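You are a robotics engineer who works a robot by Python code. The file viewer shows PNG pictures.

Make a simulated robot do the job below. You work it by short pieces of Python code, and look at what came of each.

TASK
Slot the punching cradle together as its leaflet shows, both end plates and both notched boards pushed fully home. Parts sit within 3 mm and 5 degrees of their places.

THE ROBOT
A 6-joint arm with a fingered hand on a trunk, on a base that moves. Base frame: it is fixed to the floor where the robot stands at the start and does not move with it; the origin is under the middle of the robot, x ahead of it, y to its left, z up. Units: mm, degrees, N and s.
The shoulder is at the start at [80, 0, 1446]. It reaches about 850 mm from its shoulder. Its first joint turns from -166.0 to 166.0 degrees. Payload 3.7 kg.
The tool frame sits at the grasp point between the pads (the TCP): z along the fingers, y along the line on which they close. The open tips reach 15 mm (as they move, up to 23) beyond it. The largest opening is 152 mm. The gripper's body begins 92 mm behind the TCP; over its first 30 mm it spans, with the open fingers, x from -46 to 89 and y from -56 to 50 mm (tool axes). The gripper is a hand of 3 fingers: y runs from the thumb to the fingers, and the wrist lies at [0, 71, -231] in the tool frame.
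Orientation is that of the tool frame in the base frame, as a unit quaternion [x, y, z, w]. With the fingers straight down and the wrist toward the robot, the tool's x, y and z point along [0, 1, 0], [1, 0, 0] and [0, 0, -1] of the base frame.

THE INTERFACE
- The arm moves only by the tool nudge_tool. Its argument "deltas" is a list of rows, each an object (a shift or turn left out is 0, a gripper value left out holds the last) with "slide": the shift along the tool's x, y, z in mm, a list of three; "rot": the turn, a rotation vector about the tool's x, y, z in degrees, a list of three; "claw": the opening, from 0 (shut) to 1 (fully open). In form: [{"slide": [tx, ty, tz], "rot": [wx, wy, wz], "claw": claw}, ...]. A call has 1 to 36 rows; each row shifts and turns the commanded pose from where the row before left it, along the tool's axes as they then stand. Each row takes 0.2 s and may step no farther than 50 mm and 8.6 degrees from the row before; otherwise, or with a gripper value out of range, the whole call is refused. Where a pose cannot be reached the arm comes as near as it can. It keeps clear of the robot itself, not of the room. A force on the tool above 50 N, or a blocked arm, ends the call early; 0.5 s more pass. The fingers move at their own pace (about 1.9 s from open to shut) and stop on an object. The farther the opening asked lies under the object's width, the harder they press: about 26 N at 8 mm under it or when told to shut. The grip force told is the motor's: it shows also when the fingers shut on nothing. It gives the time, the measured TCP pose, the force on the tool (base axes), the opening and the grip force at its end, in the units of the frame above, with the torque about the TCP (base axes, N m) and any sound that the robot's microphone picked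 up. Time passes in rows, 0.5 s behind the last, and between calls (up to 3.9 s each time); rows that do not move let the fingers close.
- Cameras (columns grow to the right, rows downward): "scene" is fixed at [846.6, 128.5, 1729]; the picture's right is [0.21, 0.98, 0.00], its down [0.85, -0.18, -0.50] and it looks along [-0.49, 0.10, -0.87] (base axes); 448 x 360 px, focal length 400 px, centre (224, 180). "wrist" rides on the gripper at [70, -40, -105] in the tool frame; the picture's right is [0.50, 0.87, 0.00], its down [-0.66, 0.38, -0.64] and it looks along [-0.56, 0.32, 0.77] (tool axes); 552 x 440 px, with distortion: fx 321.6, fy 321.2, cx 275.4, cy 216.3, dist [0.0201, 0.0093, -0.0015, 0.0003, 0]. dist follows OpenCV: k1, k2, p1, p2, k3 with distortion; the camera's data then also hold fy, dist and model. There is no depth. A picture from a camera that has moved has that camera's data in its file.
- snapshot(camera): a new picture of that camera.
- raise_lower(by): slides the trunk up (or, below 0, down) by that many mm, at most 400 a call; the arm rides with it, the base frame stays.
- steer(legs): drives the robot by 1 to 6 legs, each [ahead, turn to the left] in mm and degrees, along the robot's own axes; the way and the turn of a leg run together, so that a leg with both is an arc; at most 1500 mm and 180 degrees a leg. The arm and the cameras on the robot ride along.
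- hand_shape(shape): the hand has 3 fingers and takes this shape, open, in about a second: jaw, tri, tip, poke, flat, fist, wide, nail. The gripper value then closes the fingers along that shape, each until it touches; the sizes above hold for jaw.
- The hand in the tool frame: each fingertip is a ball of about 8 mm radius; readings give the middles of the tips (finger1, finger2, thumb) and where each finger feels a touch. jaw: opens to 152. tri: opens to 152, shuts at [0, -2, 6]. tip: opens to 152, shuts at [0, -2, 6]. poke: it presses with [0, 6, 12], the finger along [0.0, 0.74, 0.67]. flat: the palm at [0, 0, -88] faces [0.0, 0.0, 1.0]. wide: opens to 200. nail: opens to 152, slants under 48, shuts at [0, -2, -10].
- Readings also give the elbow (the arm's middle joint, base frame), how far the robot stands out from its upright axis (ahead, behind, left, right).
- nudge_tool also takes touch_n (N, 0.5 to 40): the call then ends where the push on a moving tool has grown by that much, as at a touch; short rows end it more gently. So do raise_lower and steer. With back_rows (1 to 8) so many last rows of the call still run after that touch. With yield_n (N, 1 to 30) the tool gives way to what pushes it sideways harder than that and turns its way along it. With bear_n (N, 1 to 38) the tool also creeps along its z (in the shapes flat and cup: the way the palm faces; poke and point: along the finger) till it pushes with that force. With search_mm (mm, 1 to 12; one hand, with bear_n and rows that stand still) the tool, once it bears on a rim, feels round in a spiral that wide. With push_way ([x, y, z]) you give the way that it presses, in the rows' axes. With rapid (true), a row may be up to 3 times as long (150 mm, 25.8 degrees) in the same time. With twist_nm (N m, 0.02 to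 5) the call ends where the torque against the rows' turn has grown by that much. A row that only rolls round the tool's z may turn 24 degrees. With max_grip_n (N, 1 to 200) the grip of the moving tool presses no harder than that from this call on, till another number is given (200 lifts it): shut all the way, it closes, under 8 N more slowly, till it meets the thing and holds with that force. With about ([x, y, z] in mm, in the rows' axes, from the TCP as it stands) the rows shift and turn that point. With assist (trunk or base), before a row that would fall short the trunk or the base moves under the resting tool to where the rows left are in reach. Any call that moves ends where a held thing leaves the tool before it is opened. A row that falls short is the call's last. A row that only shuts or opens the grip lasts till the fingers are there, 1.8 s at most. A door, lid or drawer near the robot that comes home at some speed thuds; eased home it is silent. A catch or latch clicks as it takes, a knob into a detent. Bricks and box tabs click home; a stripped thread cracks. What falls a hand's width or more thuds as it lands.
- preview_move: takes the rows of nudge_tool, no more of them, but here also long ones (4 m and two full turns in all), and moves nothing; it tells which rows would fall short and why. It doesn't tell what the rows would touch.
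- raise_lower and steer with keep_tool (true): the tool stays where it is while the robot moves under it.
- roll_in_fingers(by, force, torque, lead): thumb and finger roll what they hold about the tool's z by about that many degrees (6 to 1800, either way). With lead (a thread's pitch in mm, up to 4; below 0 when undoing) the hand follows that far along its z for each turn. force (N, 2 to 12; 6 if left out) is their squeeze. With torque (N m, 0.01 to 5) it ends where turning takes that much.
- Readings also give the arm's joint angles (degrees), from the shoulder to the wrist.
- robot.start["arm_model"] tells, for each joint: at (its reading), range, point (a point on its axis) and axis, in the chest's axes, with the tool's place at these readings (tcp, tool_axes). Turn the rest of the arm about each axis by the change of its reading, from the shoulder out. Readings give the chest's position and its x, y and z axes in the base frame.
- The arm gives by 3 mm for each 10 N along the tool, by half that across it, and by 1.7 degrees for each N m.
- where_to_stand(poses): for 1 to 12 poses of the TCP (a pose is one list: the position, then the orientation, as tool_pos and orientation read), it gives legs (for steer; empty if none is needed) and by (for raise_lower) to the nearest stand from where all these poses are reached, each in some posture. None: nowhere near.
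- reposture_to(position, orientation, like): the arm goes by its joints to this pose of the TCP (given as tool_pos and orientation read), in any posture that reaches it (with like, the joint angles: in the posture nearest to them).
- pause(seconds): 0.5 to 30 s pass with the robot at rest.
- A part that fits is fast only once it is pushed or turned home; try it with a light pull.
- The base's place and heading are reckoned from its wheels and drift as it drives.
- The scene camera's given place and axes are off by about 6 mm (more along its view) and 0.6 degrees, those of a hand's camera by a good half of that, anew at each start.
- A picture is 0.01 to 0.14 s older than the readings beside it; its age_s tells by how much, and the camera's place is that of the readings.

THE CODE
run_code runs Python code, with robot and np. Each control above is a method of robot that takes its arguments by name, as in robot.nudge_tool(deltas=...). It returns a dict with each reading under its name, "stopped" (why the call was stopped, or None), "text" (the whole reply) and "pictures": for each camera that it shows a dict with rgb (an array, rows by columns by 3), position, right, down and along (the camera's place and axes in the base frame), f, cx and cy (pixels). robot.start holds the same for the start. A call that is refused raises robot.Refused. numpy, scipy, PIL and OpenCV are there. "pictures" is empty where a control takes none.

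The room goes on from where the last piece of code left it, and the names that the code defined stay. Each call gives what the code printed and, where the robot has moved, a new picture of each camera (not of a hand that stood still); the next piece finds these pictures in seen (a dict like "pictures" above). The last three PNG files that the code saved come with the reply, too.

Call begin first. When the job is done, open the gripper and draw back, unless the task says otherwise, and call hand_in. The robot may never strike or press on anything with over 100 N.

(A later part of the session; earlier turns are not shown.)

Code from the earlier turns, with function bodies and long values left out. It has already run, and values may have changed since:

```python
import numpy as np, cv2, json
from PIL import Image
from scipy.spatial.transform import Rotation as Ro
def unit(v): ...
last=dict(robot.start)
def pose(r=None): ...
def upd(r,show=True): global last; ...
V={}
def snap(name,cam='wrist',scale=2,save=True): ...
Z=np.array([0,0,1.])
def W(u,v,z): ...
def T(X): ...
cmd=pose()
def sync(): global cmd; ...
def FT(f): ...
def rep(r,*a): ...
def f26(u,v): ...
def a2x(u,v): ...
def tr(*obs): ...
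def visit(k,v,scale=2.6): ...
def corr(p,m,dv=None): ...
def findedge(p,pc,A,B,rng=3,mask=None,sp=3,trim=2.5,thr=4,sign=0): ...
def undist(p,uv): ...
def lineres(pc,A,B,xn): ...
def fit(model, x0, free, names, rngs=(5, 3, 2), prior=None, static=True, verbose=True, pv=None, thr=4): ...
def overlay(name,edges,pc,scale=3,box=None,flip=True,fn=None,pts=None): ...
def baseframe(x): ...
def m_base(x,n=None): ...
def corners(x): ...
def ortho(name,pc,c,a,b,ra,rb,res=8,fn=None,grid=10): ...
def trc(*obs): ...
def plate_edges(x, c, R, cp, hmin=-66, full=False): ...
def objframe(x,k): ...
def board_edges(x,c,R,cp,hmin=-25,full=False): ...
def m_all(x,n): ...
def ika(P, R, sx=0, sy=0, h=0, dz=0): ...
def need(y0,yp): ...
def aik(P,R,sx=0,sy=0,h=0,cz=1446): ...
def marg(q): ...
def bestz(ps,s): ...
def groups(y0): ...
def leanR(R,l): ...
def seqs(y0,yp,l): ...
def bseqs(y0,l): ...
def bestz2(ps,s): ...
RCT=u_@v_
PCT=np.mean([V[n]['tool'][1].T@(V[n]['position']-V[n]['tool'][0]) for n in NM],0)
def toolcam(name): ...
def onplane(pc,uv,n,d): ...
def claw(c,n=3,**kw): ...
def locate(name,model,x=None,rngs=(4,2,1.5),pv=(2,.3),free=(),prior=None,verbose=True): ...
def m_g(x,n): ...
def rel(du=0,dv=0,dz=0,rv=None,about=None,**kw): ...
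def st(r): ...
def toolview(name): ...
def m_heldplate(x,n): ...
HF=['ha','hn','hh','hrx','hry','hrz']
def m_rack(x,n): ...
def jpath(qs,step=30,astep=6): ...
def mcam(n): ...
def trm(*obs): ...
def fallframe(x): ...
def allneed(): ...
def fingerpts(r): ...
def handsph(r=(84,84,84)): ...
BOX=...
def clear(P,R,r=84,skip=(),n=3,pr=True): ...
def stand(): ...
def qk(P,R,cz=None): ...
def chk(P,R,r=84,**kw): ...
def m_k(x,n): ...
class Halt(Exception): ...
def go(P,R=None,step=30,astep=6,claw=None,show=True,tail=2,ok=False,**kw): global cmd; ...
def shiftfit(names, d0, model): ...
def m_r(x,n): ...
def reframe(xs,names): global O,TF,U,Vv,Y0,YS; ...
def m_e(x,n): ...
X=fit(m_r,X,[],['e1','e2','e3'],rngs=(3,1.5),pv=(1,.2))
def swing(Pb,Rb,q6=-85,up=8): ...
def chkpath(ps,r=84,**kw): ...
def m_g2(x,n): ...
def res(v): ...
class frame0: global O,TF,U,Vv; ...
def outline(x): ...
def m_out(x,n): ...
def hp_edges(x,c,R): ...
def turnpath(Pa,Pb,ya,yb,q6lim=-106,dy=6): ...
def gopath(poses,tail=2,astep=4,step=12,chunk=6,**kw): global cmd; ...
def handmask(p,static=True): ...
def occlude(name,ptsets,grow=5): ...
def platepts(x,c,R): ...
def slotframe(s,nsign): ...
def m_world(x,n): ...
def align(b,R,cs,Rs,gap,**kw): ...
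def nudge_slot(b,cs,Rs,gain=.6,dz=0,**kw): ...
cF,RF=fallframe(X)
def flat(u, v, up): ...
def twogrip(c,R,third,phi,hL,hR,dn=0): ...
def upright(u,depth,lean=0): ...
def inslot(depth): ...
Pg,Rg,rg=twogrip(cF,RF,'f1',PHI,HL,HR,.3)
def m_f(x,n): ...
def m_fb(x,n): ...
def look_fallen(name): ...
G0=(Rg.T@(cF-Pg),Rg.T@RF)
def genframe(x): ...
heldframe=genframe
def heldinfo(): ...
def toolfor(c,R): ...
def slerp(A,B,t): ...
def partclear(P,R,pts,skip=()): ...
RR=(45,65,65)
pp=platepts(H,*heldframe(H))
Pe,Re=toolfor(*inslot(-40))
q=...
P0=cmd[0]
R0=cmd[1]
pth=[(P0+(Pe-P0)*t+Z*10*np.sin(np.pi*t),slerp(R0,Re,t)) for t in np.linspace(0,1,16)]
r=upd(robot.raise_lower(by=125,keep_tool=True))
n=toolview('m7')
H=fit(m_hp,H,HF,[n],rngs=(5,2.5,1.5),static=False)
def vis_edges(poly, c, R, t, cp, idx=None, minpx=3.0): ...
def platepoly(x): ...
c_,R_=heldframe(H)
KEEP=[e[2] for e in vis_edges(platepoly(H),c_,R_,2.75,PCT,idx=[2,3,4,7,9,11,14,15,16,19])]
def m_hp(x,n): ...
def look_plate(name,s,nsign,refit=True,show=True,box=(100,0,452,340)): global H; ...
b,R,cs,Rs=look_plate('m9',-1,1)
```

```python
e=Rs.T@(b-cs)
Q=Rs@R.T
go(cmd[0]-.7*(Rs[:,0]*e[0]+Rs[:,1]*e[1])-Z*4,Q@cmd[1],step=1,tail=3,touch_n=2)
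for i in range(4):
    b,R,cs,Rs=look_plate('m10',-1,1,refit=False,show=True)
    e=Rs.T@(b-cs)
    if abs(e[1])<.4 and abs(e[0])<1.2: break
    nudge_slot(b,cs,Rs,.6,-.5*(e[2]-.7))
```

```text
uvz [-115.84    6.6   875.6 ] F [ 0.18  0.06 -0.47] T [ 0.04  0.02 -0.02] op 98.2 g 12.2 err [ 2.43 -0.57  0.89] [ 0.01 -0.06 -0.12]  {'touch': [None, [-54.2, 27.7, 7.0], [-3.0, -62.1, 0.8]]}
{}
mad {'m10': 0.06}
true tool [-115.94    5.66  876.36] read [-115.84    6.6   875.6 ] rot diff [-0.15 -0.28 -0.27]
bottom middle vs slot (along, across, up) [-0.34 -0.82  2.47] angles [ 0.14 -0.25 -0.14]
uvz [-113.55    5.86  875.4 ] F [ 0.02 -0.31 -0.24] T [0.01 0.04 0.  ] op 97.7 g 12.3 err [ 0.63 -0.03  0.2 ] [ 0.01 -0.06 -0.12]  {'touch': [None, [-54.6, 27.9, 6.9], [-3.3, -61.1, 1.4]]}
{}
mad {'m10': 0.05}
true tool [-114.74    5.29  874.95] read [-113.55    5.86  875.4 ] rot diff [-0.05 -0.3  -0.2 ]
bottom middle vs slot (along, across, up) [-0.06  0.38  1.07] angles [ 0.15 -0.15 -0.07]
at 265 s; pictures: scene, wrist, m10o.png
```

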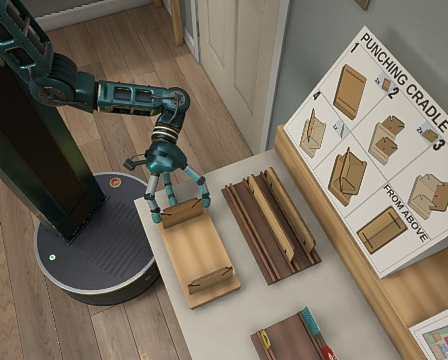

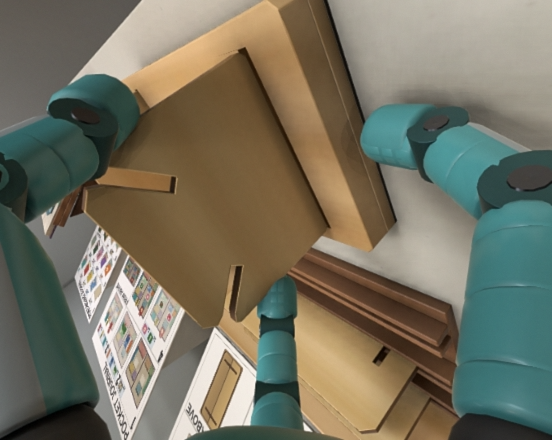

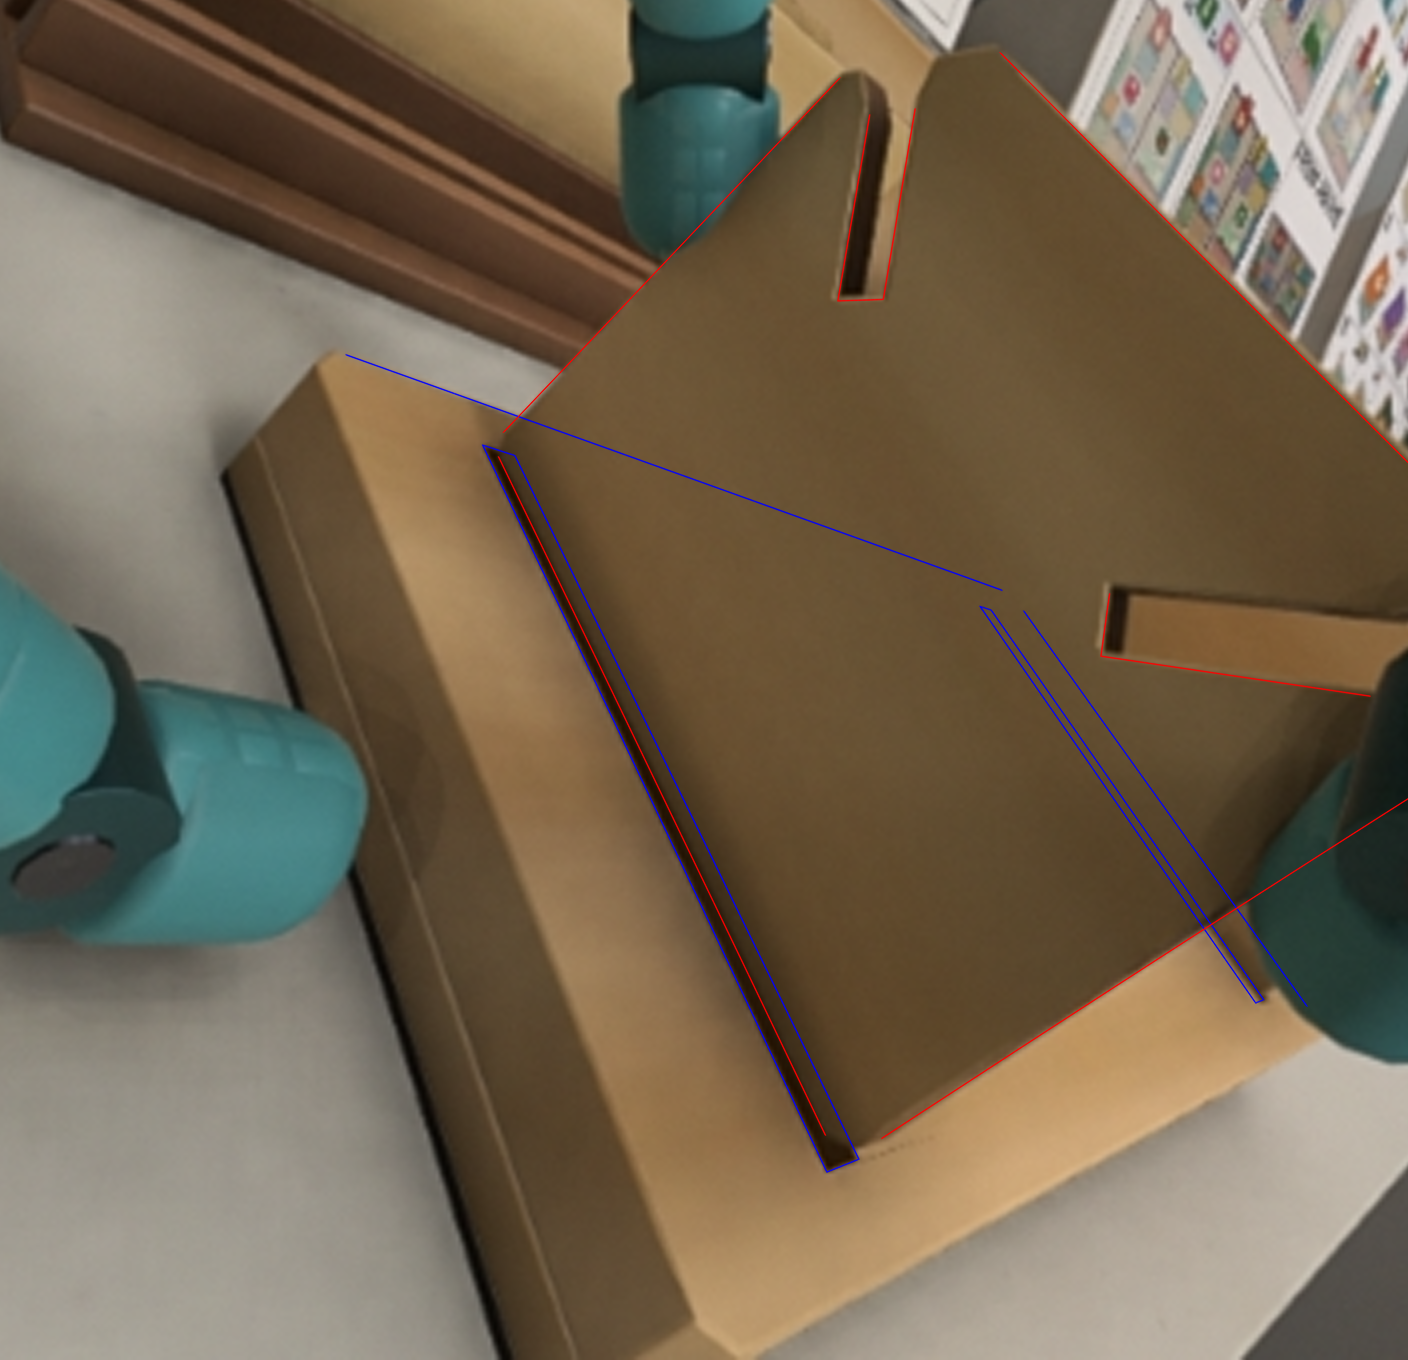

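```python
r=rel(-.15,0,-6,step=1,tail=3,touch_n=2,ok=True)
KEEP0=list(KEEP);KEEP=[k for k in KEEP if k!='f9']
b,R,cs,Rs=look_plate('m11',-1,1,refit=False)
```

```text
uvz [-114.25    5.51  872.7 ] F [ 0.32 -0.38  1.4 ] T [ 0.08 -0.05  0.  ] op 97.8 g 12.4 err [ 1.18  0.32 -3.1 ] [-0.17  0.01 -0.03] STOP stopped in row 5: the force on the tool changed by as much as was asked; the commanded pose now lies on the row's line, as far along as the tool got {'touch': [None, [-53.3, 28.2, 6.7], [-2.7, -61.5, 0.8]], 'stopped in row 5': "the force on the tool changed by as much as was asked; the commanded pose now lies on the row's line, as far along as the tool got"}
{}
mad {'m11': 0.08}
true tool [-116.48    4.57  873.34] read [-114.25    5.51  872.7 ] rot diff [-0.   -0.17 -0.17]
bottom middle vs slot (along, across, up) [ 0.56 -1.38 -0.56] angles [ 0.1   0.08 -0.12]
at 266 s; pictures: scene, wrist, m11o.png
```

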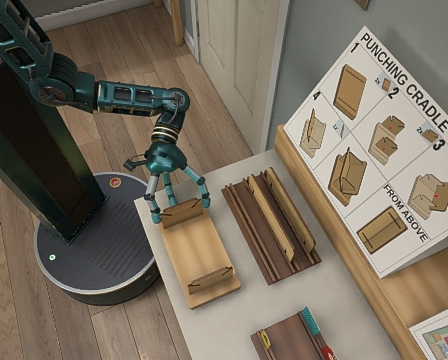

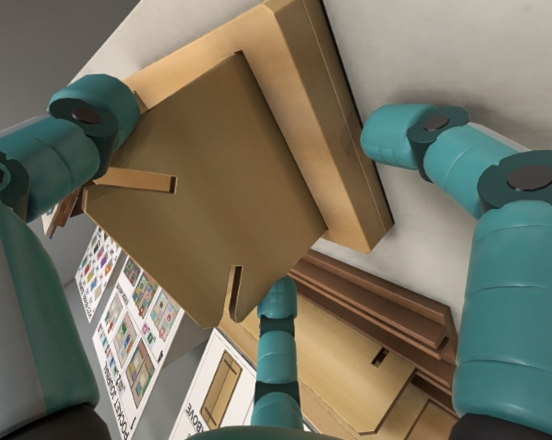

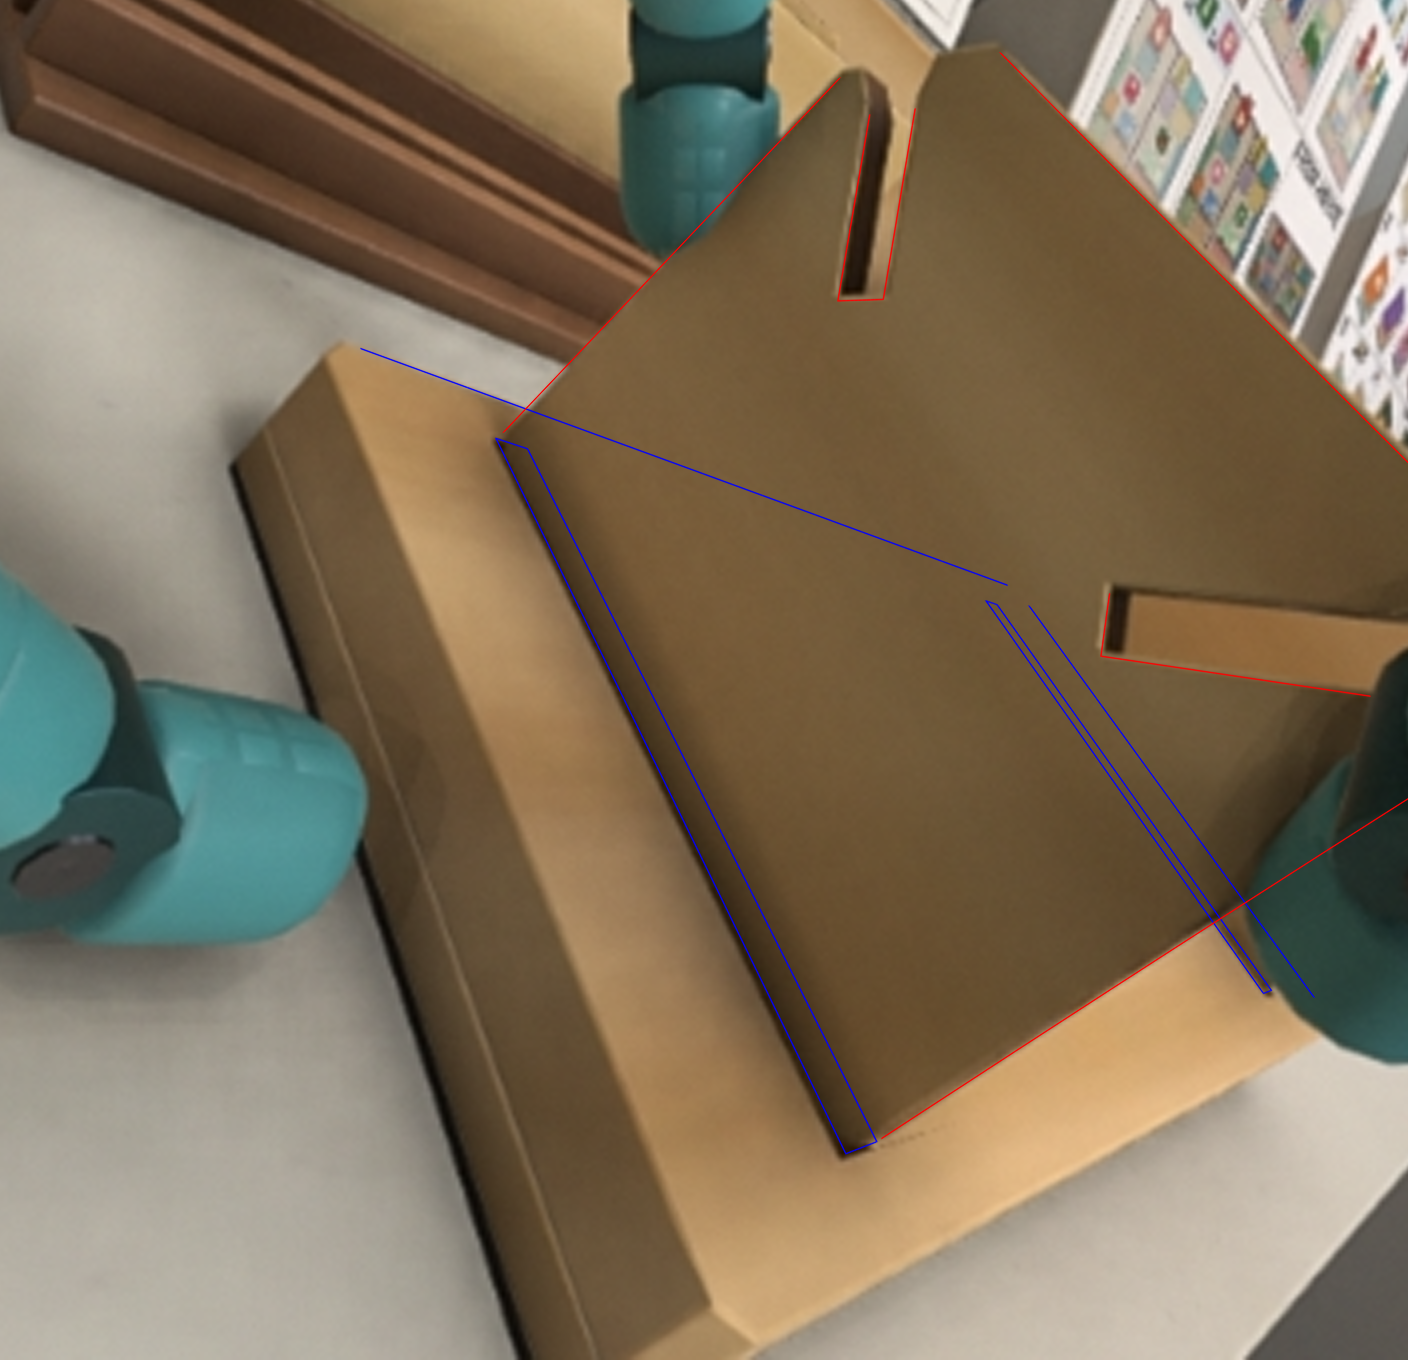

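```python
def m_world(x,n):
    c,R=baseframe(x);f=lambda a,b,z=0:c+R@np.array([a,b,z]);L,B=x['L']/2,x['B']/2
    return m_base(x,n)+[(f(-L,-B+6),f(-L,B-6),'near'),(f(-L+6,-B),f(L-6,-B),'near2')]
for nm in ('m9','m10','m11'):
    n=toolview(nm)
    x,pc,Pt,Rt=locate(nm,m_world,rngs=(5,2.5,1.5),pv=(3,.4))
    print({(k[1],fit.obs[k][2]):(len(v),round(float(np.median(v)),2)) for k,v in fit.res.items()})
    h=fit(m_hp,H,HF,[n],rngs=(2,1.5),static=False,prior={k:1 for k in HF})
    ch,Rh=heldframe(h);c=Pt+Rt@ch;R=Rt@Rh;b=c-R[:,2]*X['ph'];print('   ->',Rs.T@(b-cs),np.degrees(Ro.from_matrix(Rs.T@R).as_rotvec()))
cb,Rb=baseframe(X)
ortho('m11',pc,cs,Rs[:,0],Rs[:,1],(-65,65),(-14,10),res=11,grid=2,fn='o1')
```

```text
{}
mad {'m9': 0.17}
true tool [-114.61    4.49  879.58] read [-115.42    5.78  879.8 ] rot diff [ 0.01 -0.14  0.04]
{(0, 'slot'): (64, 0.28), (1, 'slot'): (21, 0.06), (2, 'slotend'): (2, 0.22), (3, 'slotend'): (2, 0.95), (4, 'slot'): (5, -0.08), (9, 'rim'): (8, 0.05), (10, 'near'): (79, -0.16), (11, 'near2'): (53, -0.03)}
{'ha': '-1.43±1.00', 'hn': '-1.34±1.00', 'hh': '-2.53±1.00', 'hrx': '1.51±1.00', 'hry': '-2.60±1.00', 'hrz': '0.45±1.00'}
mad {}
   -> [0.42 0.25 5.48] [-0.32  0.02  0.39]
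{}
mad {'m10': 0.12}
true tool [-113.79    5.45  874.61] read [-113.55    5.86  875.4 ] rot diff [ 0.1  -0.09 -0.08]
{(0, 'slot'): (30, 0.19), (3, 'slotend'): (2, 0.61), (4, 'slot'): (5, -0.09), (9, 'rim'): (8, 0.09), (10, 'near'): (81, -0.08), (11, 'near2'): (49, 0.01)}
{'ha': '-1.43±1.00', 'hn': '-1.34±1.00', 'hh': '-2.53±1.00', 'hrx': '1.51±1.00', 'hry': '-2.60±1.00', 'hrz': '0.45±1.00'}
mad {}
   -> [-0.37  1.22  0.64] [-0.05 -0.    0.05]
{}
mad {'m11': 0.06}
true tool [-114.22    5.27  872.97] read [-114.25    5.51  872.7 ] rot diff [-0.05 -0.07 -0.01]
{(3, 'slotend'): (1, 0.83), (4, 'slot'): (5, -0.01), (9, 'rim'): (8, -0.0), (10, 'near'): (81, 0.0), (11, 'near2'): (48, -0.02)}
{'ha': '-1.43±1.00', 'hn': '-1.34±1.00', 'hh': '-2.53±1.00', 'hrx': '1.51±1.00', 'hry': '-2.60±1.00', 'hrz': '0.45±1.00'}
mad {}
   -> [-0.2   0.81 -0.98] [-0.01  0.03  0.04]
at 266 s; pictures: o1.png
```

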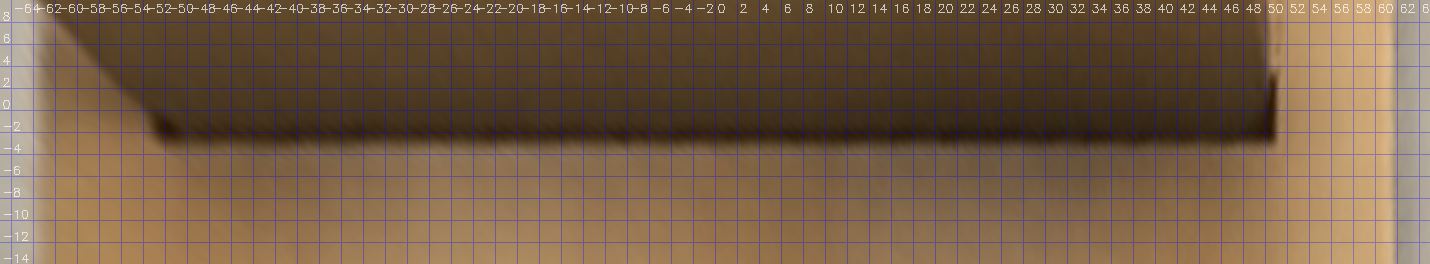

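```python
def toolview(name):
    q=dict(V[name]);q.pop('occ',None);q.update(position=PCT,right=RCT[:,0],down=RCT[:,1],along=RCT[:,2]);V[name+'t']=q;return name+'t'
KEEP=KEEP0
r=rel(-.8,0,1.2,step=1,tail=3)
for i in range(4):
    b,R,cs,Rs=look_plate('m12',-1,1,refit=False,show=True)
    e=Rs.T@(b-cs)
    if abs(e[1])<.35 and abs(e[0])<1.2: break
    nudge_slot(b,cs,Rs,.6,-.5*(e[2]-.3))
```

```text
uvz [-115.69    4.62  873.1 ] F [-0.21  0.04 -0.32] T [ 0.01  0.03 -0.02] op 97.9 g 12.1 err [0.64 0.89 0.8 ] [ 0.17  0.04 -0.09]  {'touch': [None, [-54.1, 27.5, 7.4], [-2.7, -61.0, 1.4]]}
{}
mad {'m12': 0.08}
true tool [-114.12    5.27  873.74] read [-115.69    4.62  873.1 ] rot diff [-0.01  0.04 -0.1 ]
bottom middle vs slot (along, across, up) [-0.14  0.87 -0.25] angles [-0.08 -0.09  0.05]
uvz [-115.2     5.84  874.3 ] F [ 0.04 -0.14 -0.29] T [0.01 0.01 0.02] op 98.0 g 11.5 err [-0.37 -0.41 -0.13] [ 0.17  0.04 -0.09]  {'touch': [None, [-54.0, 28.1, 8.4], [-3.1, -61.0, 1.0]]}
{}
mad {'m12': 0.1}
true tool [-115.1     5.62  874.48] read [-115.2     5.84  874.3 ] rot diff [ 0.01 -0.37 -0.09]
bottom middle vs slot (along, across, up) [-0.49  0.12  0.68] angles [ 0.33 -0.08  0.05]
at 269 s; pictures: scene, wrist, m12o.png
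```

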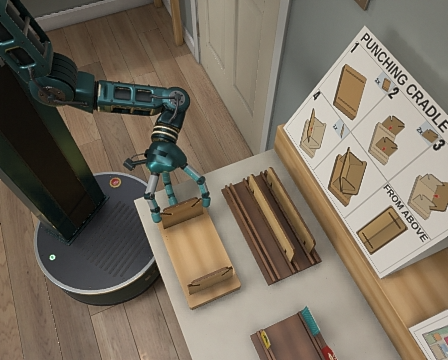

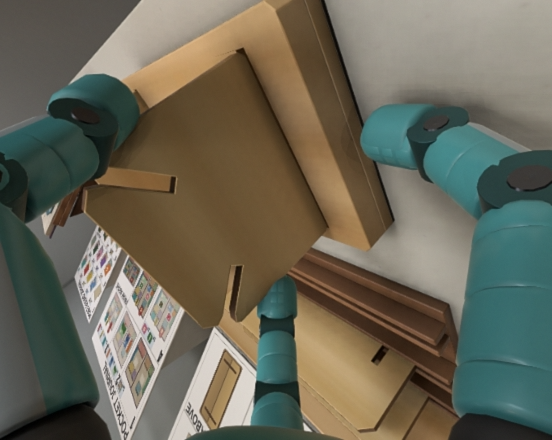

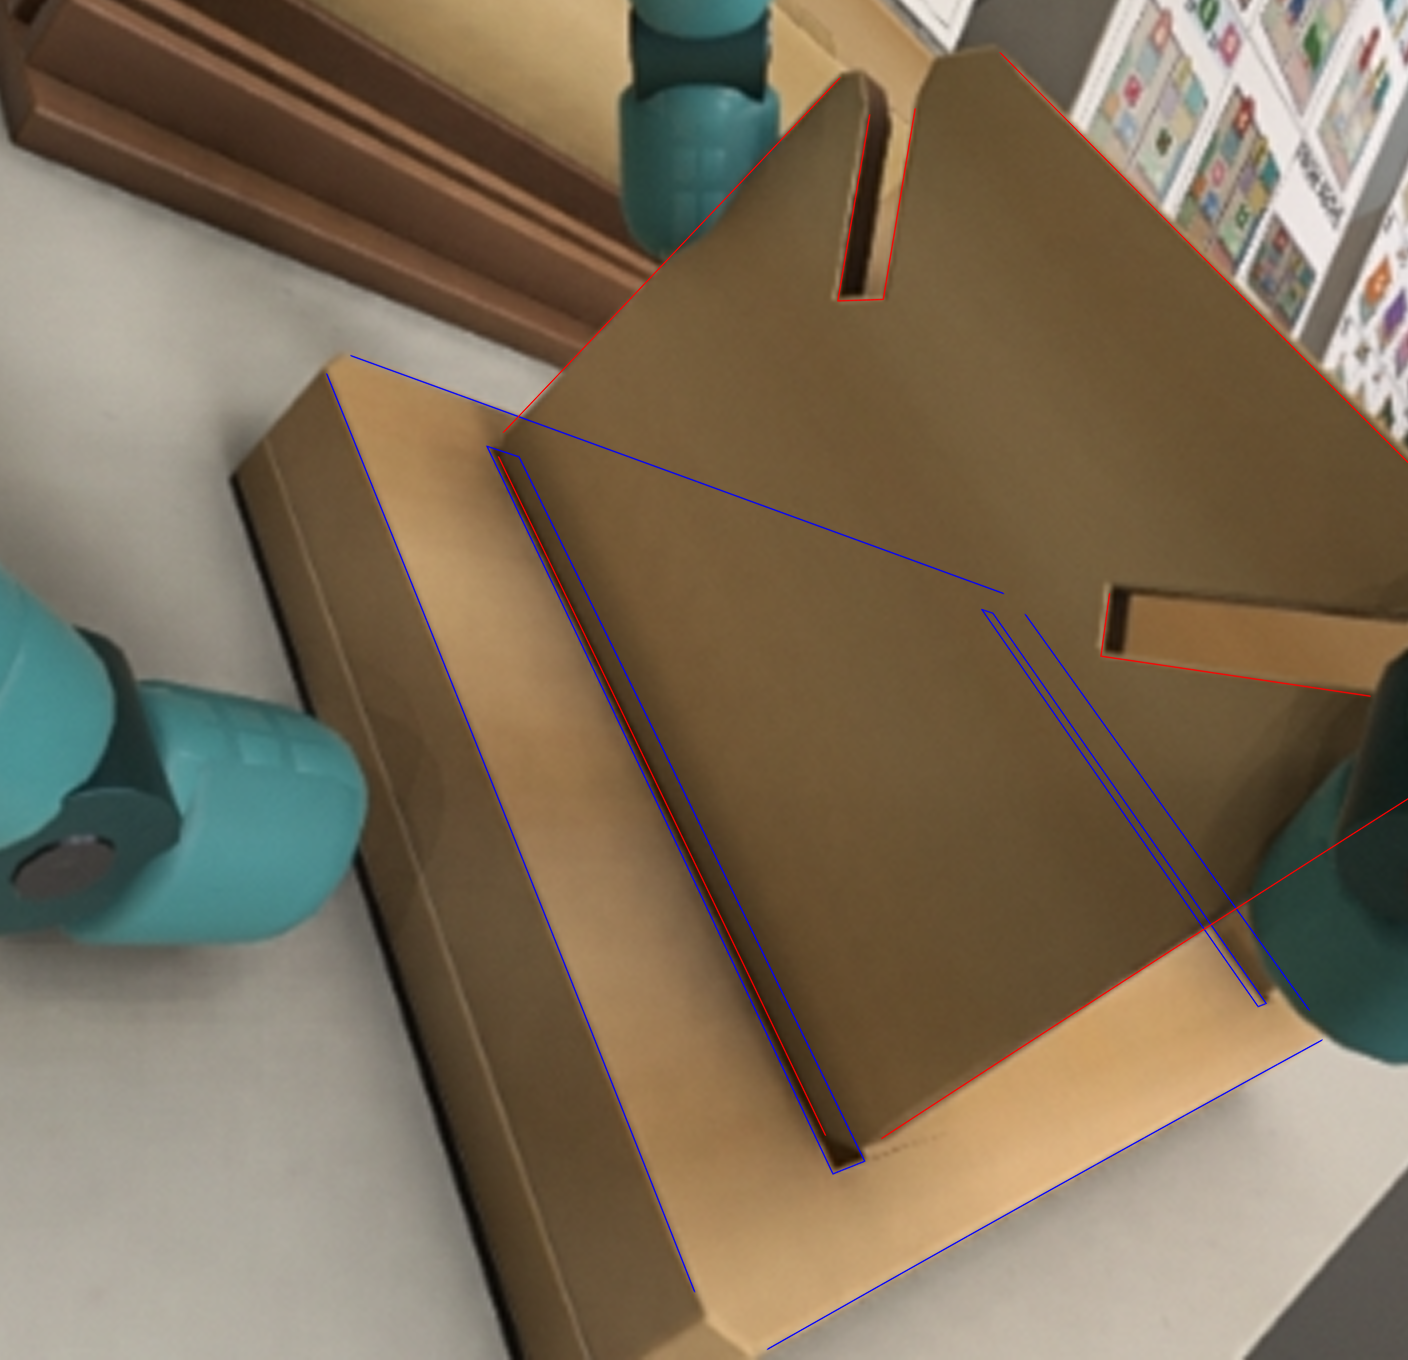

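```python
r=rel(-.2,0,-5.5,step=1,tail=3,touch_n=2,ok=True)
b,R,cs,Rs=look_plate('m13',-1,1,refit=False)
```

```text
uvz [-115.69    6.36  872.9 ] F [ 0.03 -0.73  2.5 ] T [ 0.11 -0.06  0.01] op 98.1 g 11.8 err [-0.08 -0.94 -4.23] [ 0.    0.14 -0.05] STOP stopped in row 5: the force on the tool changed by as much as was asked; the commanded pose now lies on the row's line, as far along as the tool got {'touch': [None, [-53.9, 27.8, 7.4], [-3.3, -61.6, 0.6]], 'stopped in row 5': "the force on the tool changed by as much as was asked; the commanded pose now lies on the row's line, as far along as the tool got"}
{}
mad {'m13': 0.06}
true tool [-115.18    5.6   873.02] read [-115.69    6.36  872.9 ] rot diff [-0.04  0.09 -0.07]
bottom middle vs slot (along, across, up) [-0.53 -0.16 -0.93] angles [-0.02  0.04  0.04]
at 271 s; pictures: scene, wrist, m13o.png
```

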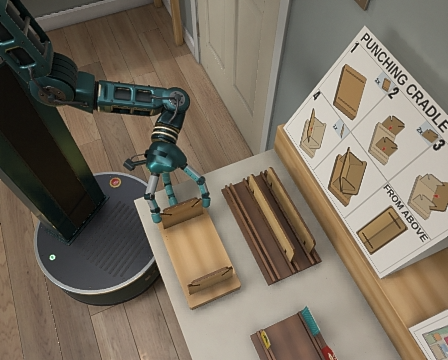

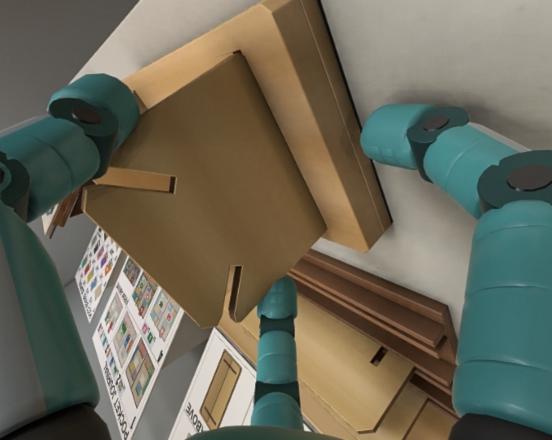

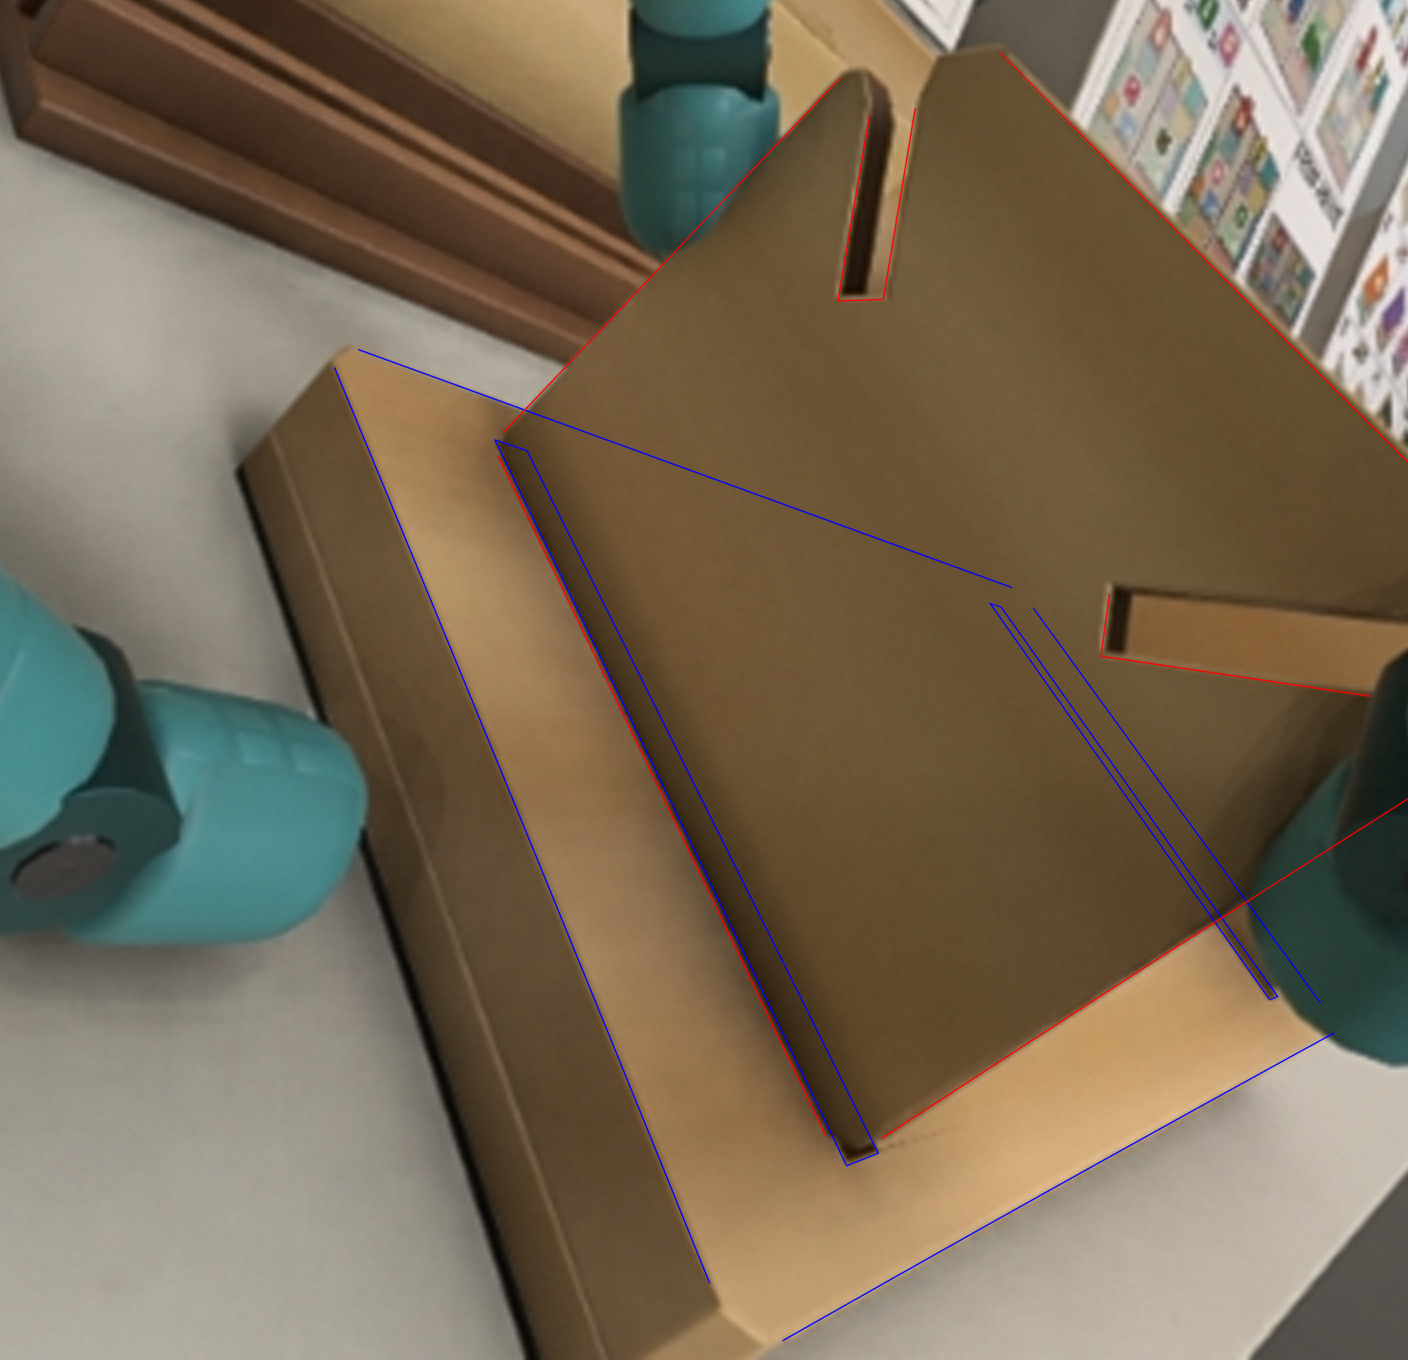

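```python
r=rel(0,-1.6,-.3,step=.5,tail=4)
b,R,cs,Rs=look_plate('m14',-1,1,refit=False)
```

```text
uvz [-115.52    4.06  873.6 ] F [0.25 0.1  1.27] T [ 0.12 -0.06  0.02] op 97.7 g 11.5 err [-0.17  0.7  -1.  ] [0. 0. 0.]  {'touch': [None, [-54.0, 28.4, 6.5], [-2.2, -61.1, 0.6]]}
{}
mad {'m14': 0.07}
true tool [-115.24    3.76  872.72] read [-115.52    4.06  873.6 ] rot diff [-0.1   0.07 -0.12]
bottom middle vs slot (along, across, up) [ 1.37 -0.19 -1.23] angles [ 0.   -0.02 -0.01]
at 273 s; pictures: scene, wrist, m14o.png
```

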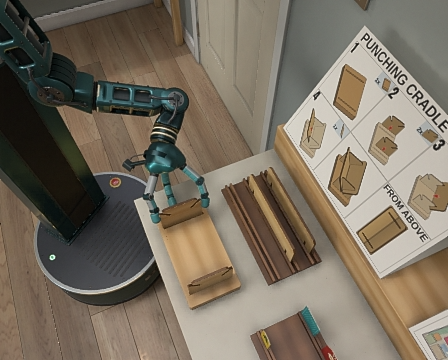

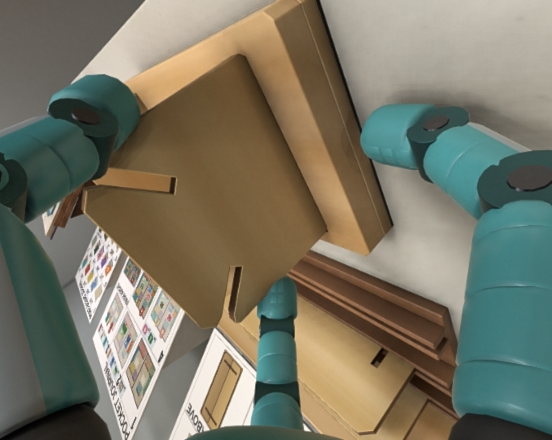

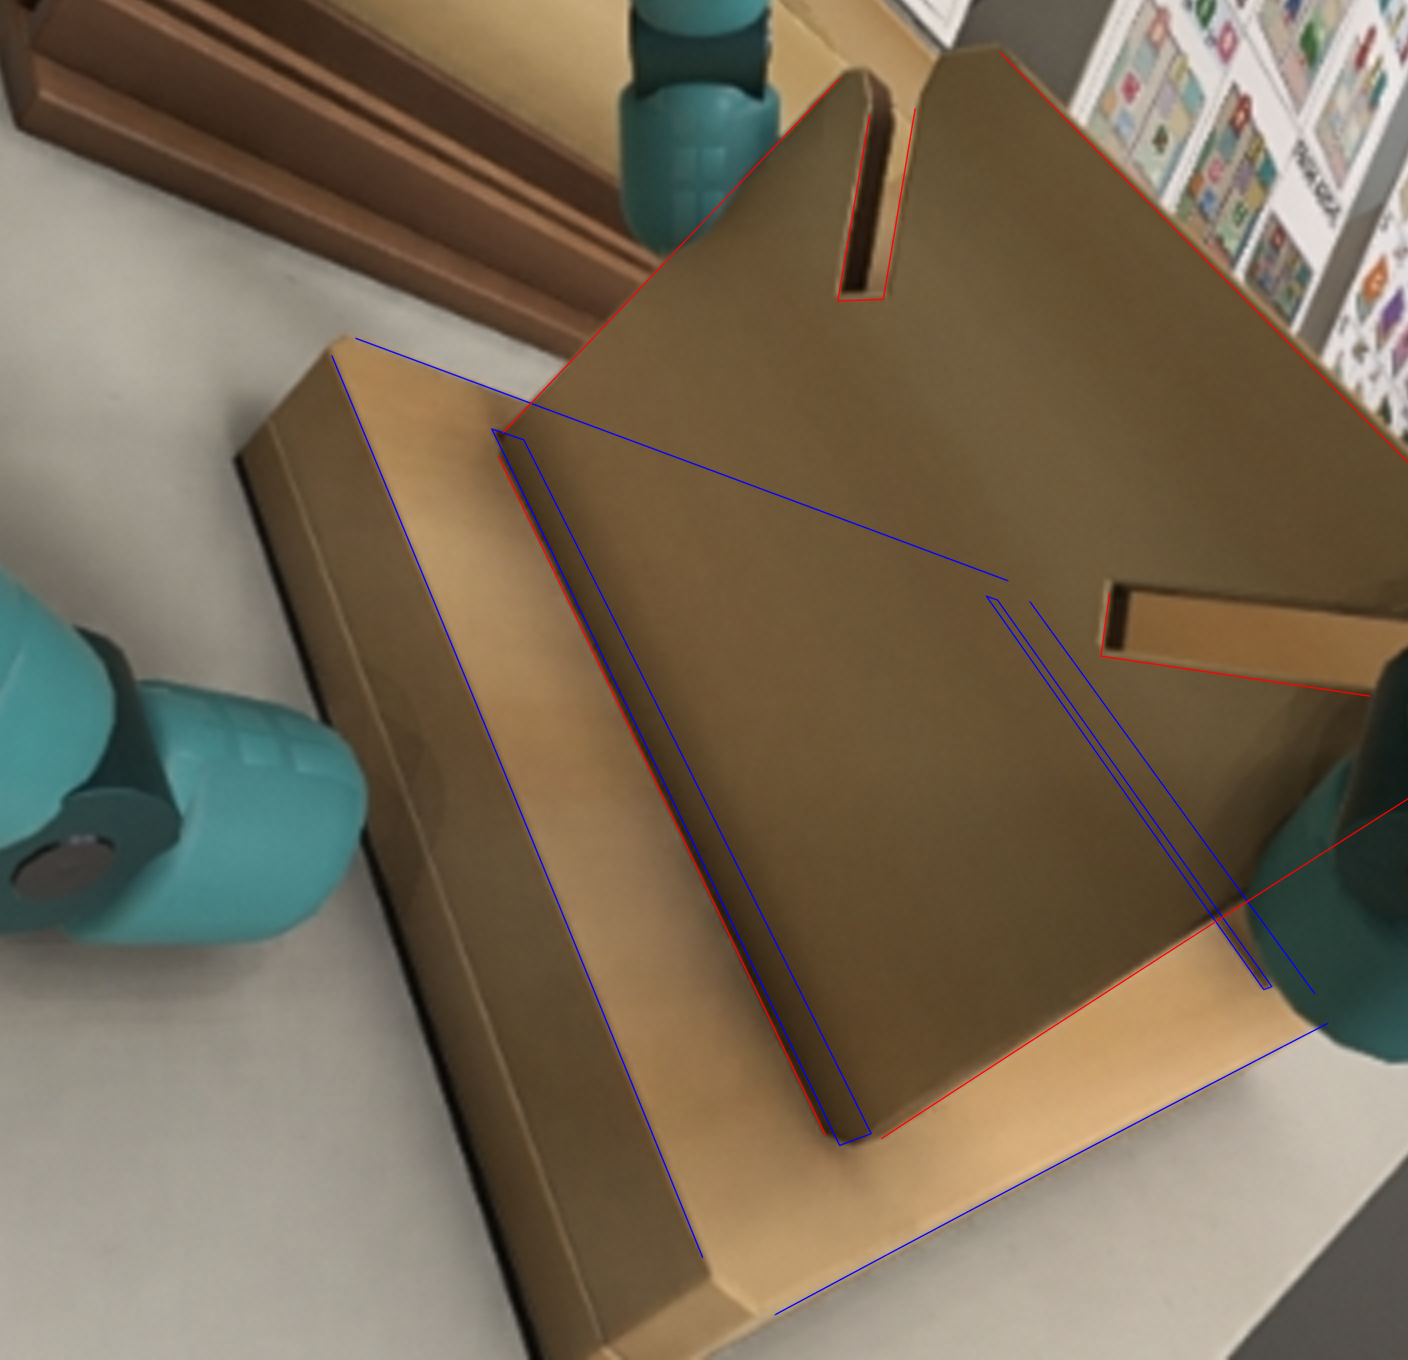

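```python
def crops(names,boxes,scale=10,fn='cr',gain=1.6):
    rows=[]
    for nm in names:
        im=np.clip((V[nm]['rgb'].astype(float)/255)**.8*255*gain-20,0,255).astype(np.uint8)
        rows.append(np.hstack([cv2.resize(im[b[1]:b[3],b[0]:b[2]],None,fx=scale,fy=scale,interpolation=cv2.INTER_CUBIC)[::-1,::-1] for b in boxes]))
    Image.fromarray(np.vstack(rows)).save(fn+'.png')
crops(['m11','m13','m14'],[(305,207,345,247),(270,130,310,170),(222,40,262,80)],gain=1.4)
for nm in ('m8','m9','m10','m11','m12','m13','m14'):
    n=toolview(nm);h=fit(m_hp,H,HF,[n],rngs=(2,1.5),static=False,verbose=False);print(nm,np.array([h[k] for k in HF]),{fit.obs[k][2]:round(float(np.median(v)),2) for k,v in fit.res.items()})
```

```text
m8 [-1.37 -1.3  -2.52  1.59 -2.47  0.57] {'f3': -0.16, 'f4': 0.32, 'b7': -0.02, 'f9': -0.01, 'f11': 0.02, 'f14': -0.07, 'f15': -0.57, 'f16': 0.04, 'f19': -0.0}
m9 [-1.42 -1.35 -2.53  1.51 -2.6   0.45] {'f3': -0.27, 'f4': 0.21, 'b7': 0.12, 'f9': -0.03, 'f11': -0.07, 'f14': -0.06, 'f15': -0.51, 'f16': 0.04, 'f19': -0.08}
m10 [-1.47 -1.49 -2.45  1.85 -2.66  0.66] {'f3': -0.1, 'f4': 0.11, 'b7': 0.04, 'f9': 0.14, 'f11': -0.11, 'f14': -0.07, 'f15': -0.36, 'f16': -0.0, 'f19': -0.02}
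m11 [-1.42 -1.56 -2.39  1.78 -2.58  0.48] {'f3': -0.35, 'f4': 0.25, 'b7': 0.14, 'f9': -0.08, 'f11': -0.07, 'f14': -0.07, 'f15': -0.34, 'f16': 0.01, 'f19': -0.17}
m12 [-1.41 -1.62 -2.53  0.92 -2.88 -0.25] {'f3': -0.87, 'f4': 0.27, 'b7': 0.2, 'f9': -0.14, 'f11': 0.02, 'f14': -0.05, 'f15': -0.49, 'f16': 0.02, 'f19': -0.23}
m13 [-1.32 -1.34 -2.29  1.55 -2.57  0.53] {'f3': -0.29, 'f4': 0.23, 'b7': 0.11, 'f9': -0.03, 'f11': -0.17, 'f14': -0.03, 'f15': -0.34, 'f16': 0.04, 'f19': -0.11}
m14 [-1.57 -1.24 -2.18  1.13 -2.56  0.25] {'f3': -0.3, 'f4': 0.29, 'b7': 0.08, 'f9': -0.03, 'f11': -0.09, 'f14': -0.05, 'f15': -0.48, 'f16': 0.02, 'f19': -0.06}
at 273 s; pictures: cr.png
```

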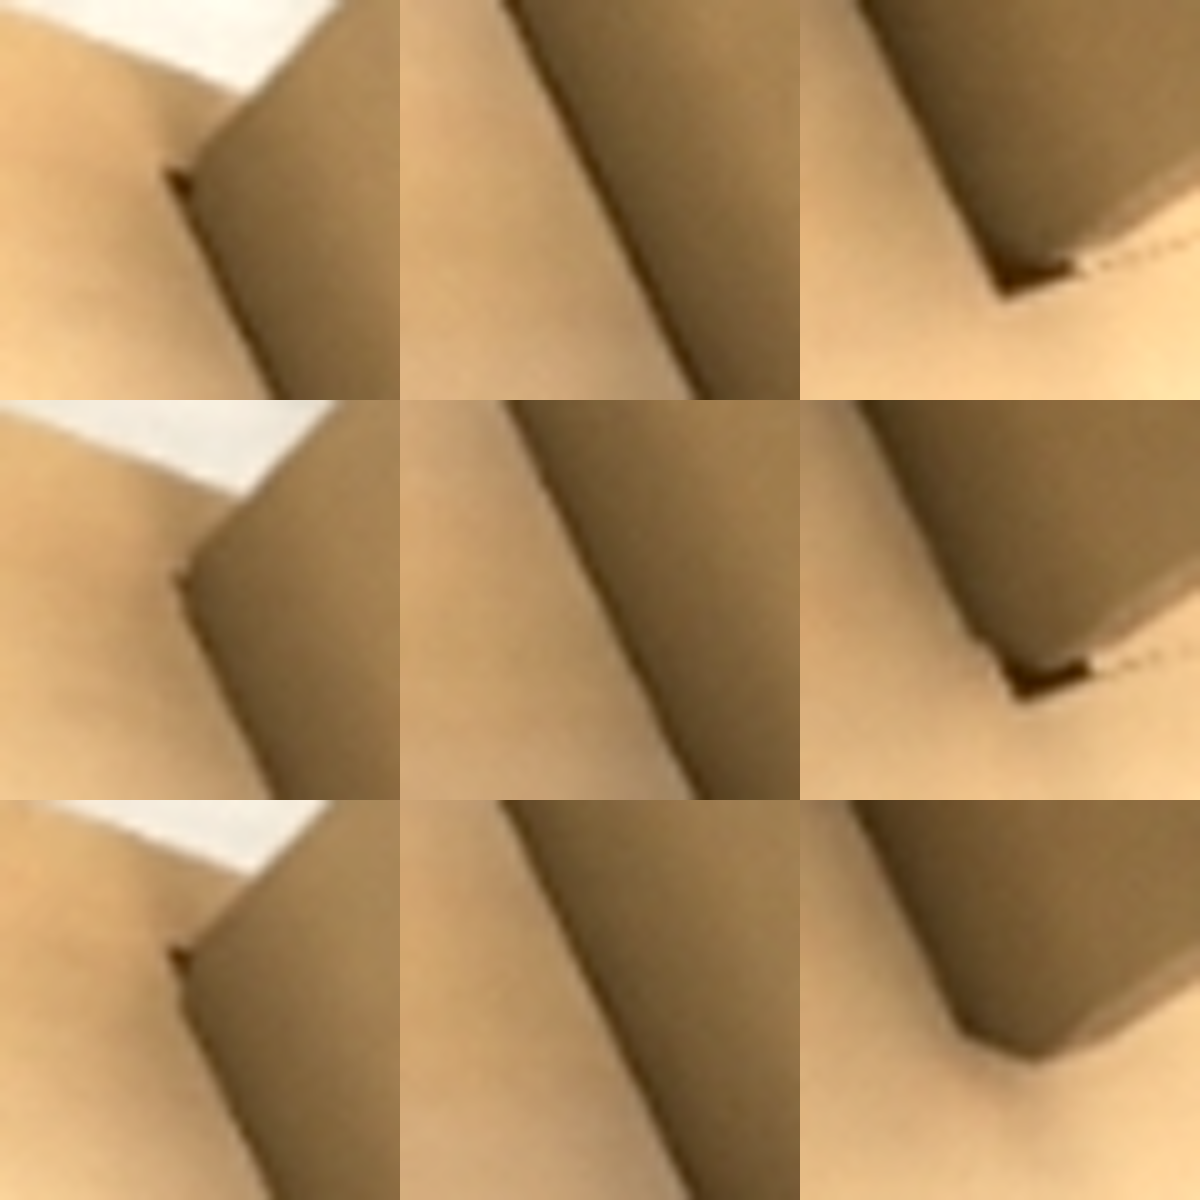

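```python
rel(0,1.1,2,step=1,tail=1)
foot=cmd[0]+(b-locate('m14',m_world,verbose=False,pv=(3,.4))[2])
rel(-.3,0,0,rv=[0,5,.3],about=foot,step=1,astep=1,tail=3)
b,R,cs,Rs=look_plate('m15',-1,1,refit=False,show=False)
e=Rs.T@(b-cs)
r=rel(-.6-e[1],e[0]-.4,-e[2]-1.6,step=.7,tail=4)
b,R,cs,Rs=look_plate('m16',-1,1,refit=False,show=False)
crops(['m15','m16'],[(305,207,345,247),(270,130,310,170),(222,40,262,80)],gain=1.4)
```

```text
uvz [-115.03    3.95  875.2 ] F [ 0.2  -0.46  0.  ] T [-0.   -0.01 -0.01] op 97.9 g 11.5 err [-0.66  1.92 -0.6 ] [ 0.1  -0.13  0.1 ]  {'touch': [None, [-54.2, 27.8, 5.6], [-3.0, -61.9, 0.7]]}
uvz [-114.02    4.73  876.1 ] F [ 0.09 -0.23 -0.16] T [ 0.01 -0.03 -0.01] op 97.5 g 12.2 err [0.88 0.99 0.76] [ 0.09 -0.13  0.37]  {'touch': [None, [-54.1, 27.6, 5.5], [-2.6, -61.9, 2.1]]}
{}
mad {'m15': 0.07}
true tool [-113.47    5.24  877.21] read [-114.02    4.73  876.1 ] rot diff [-0.08  0.16  0.04]
bottom middle vs slot (along, across, up) [-0.12 -1.41  0.9 ] angles [-5.22 -0.09  0.07]
uvz [-111.68    5.52  875.2 ] F [ 0.41 -0.53  1.73] T [ 0.1  -0.05 -0.06] op 97.6 g 11.7 err [-0.65 -0.31 -0.84] [ 0.07 -0.03  0.35]  {'touch': [None, [-53.7, 28.5, 5.9], [-3.2, -62.1, 1.5]]}
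{}
mad {'m16': 0.07}
true tool [-111.74    4.52  874.57] read [-111.68    5.52  875.2 ] rot diff [ 0.01 -0.02 -0.08]
bottom middle vs slot (along, across, up) [ 0.58  0.5  -1.61] angles [-4.94  0.02 -0.03]
at 278 s; pictures: scene, wrist, cr.png
```

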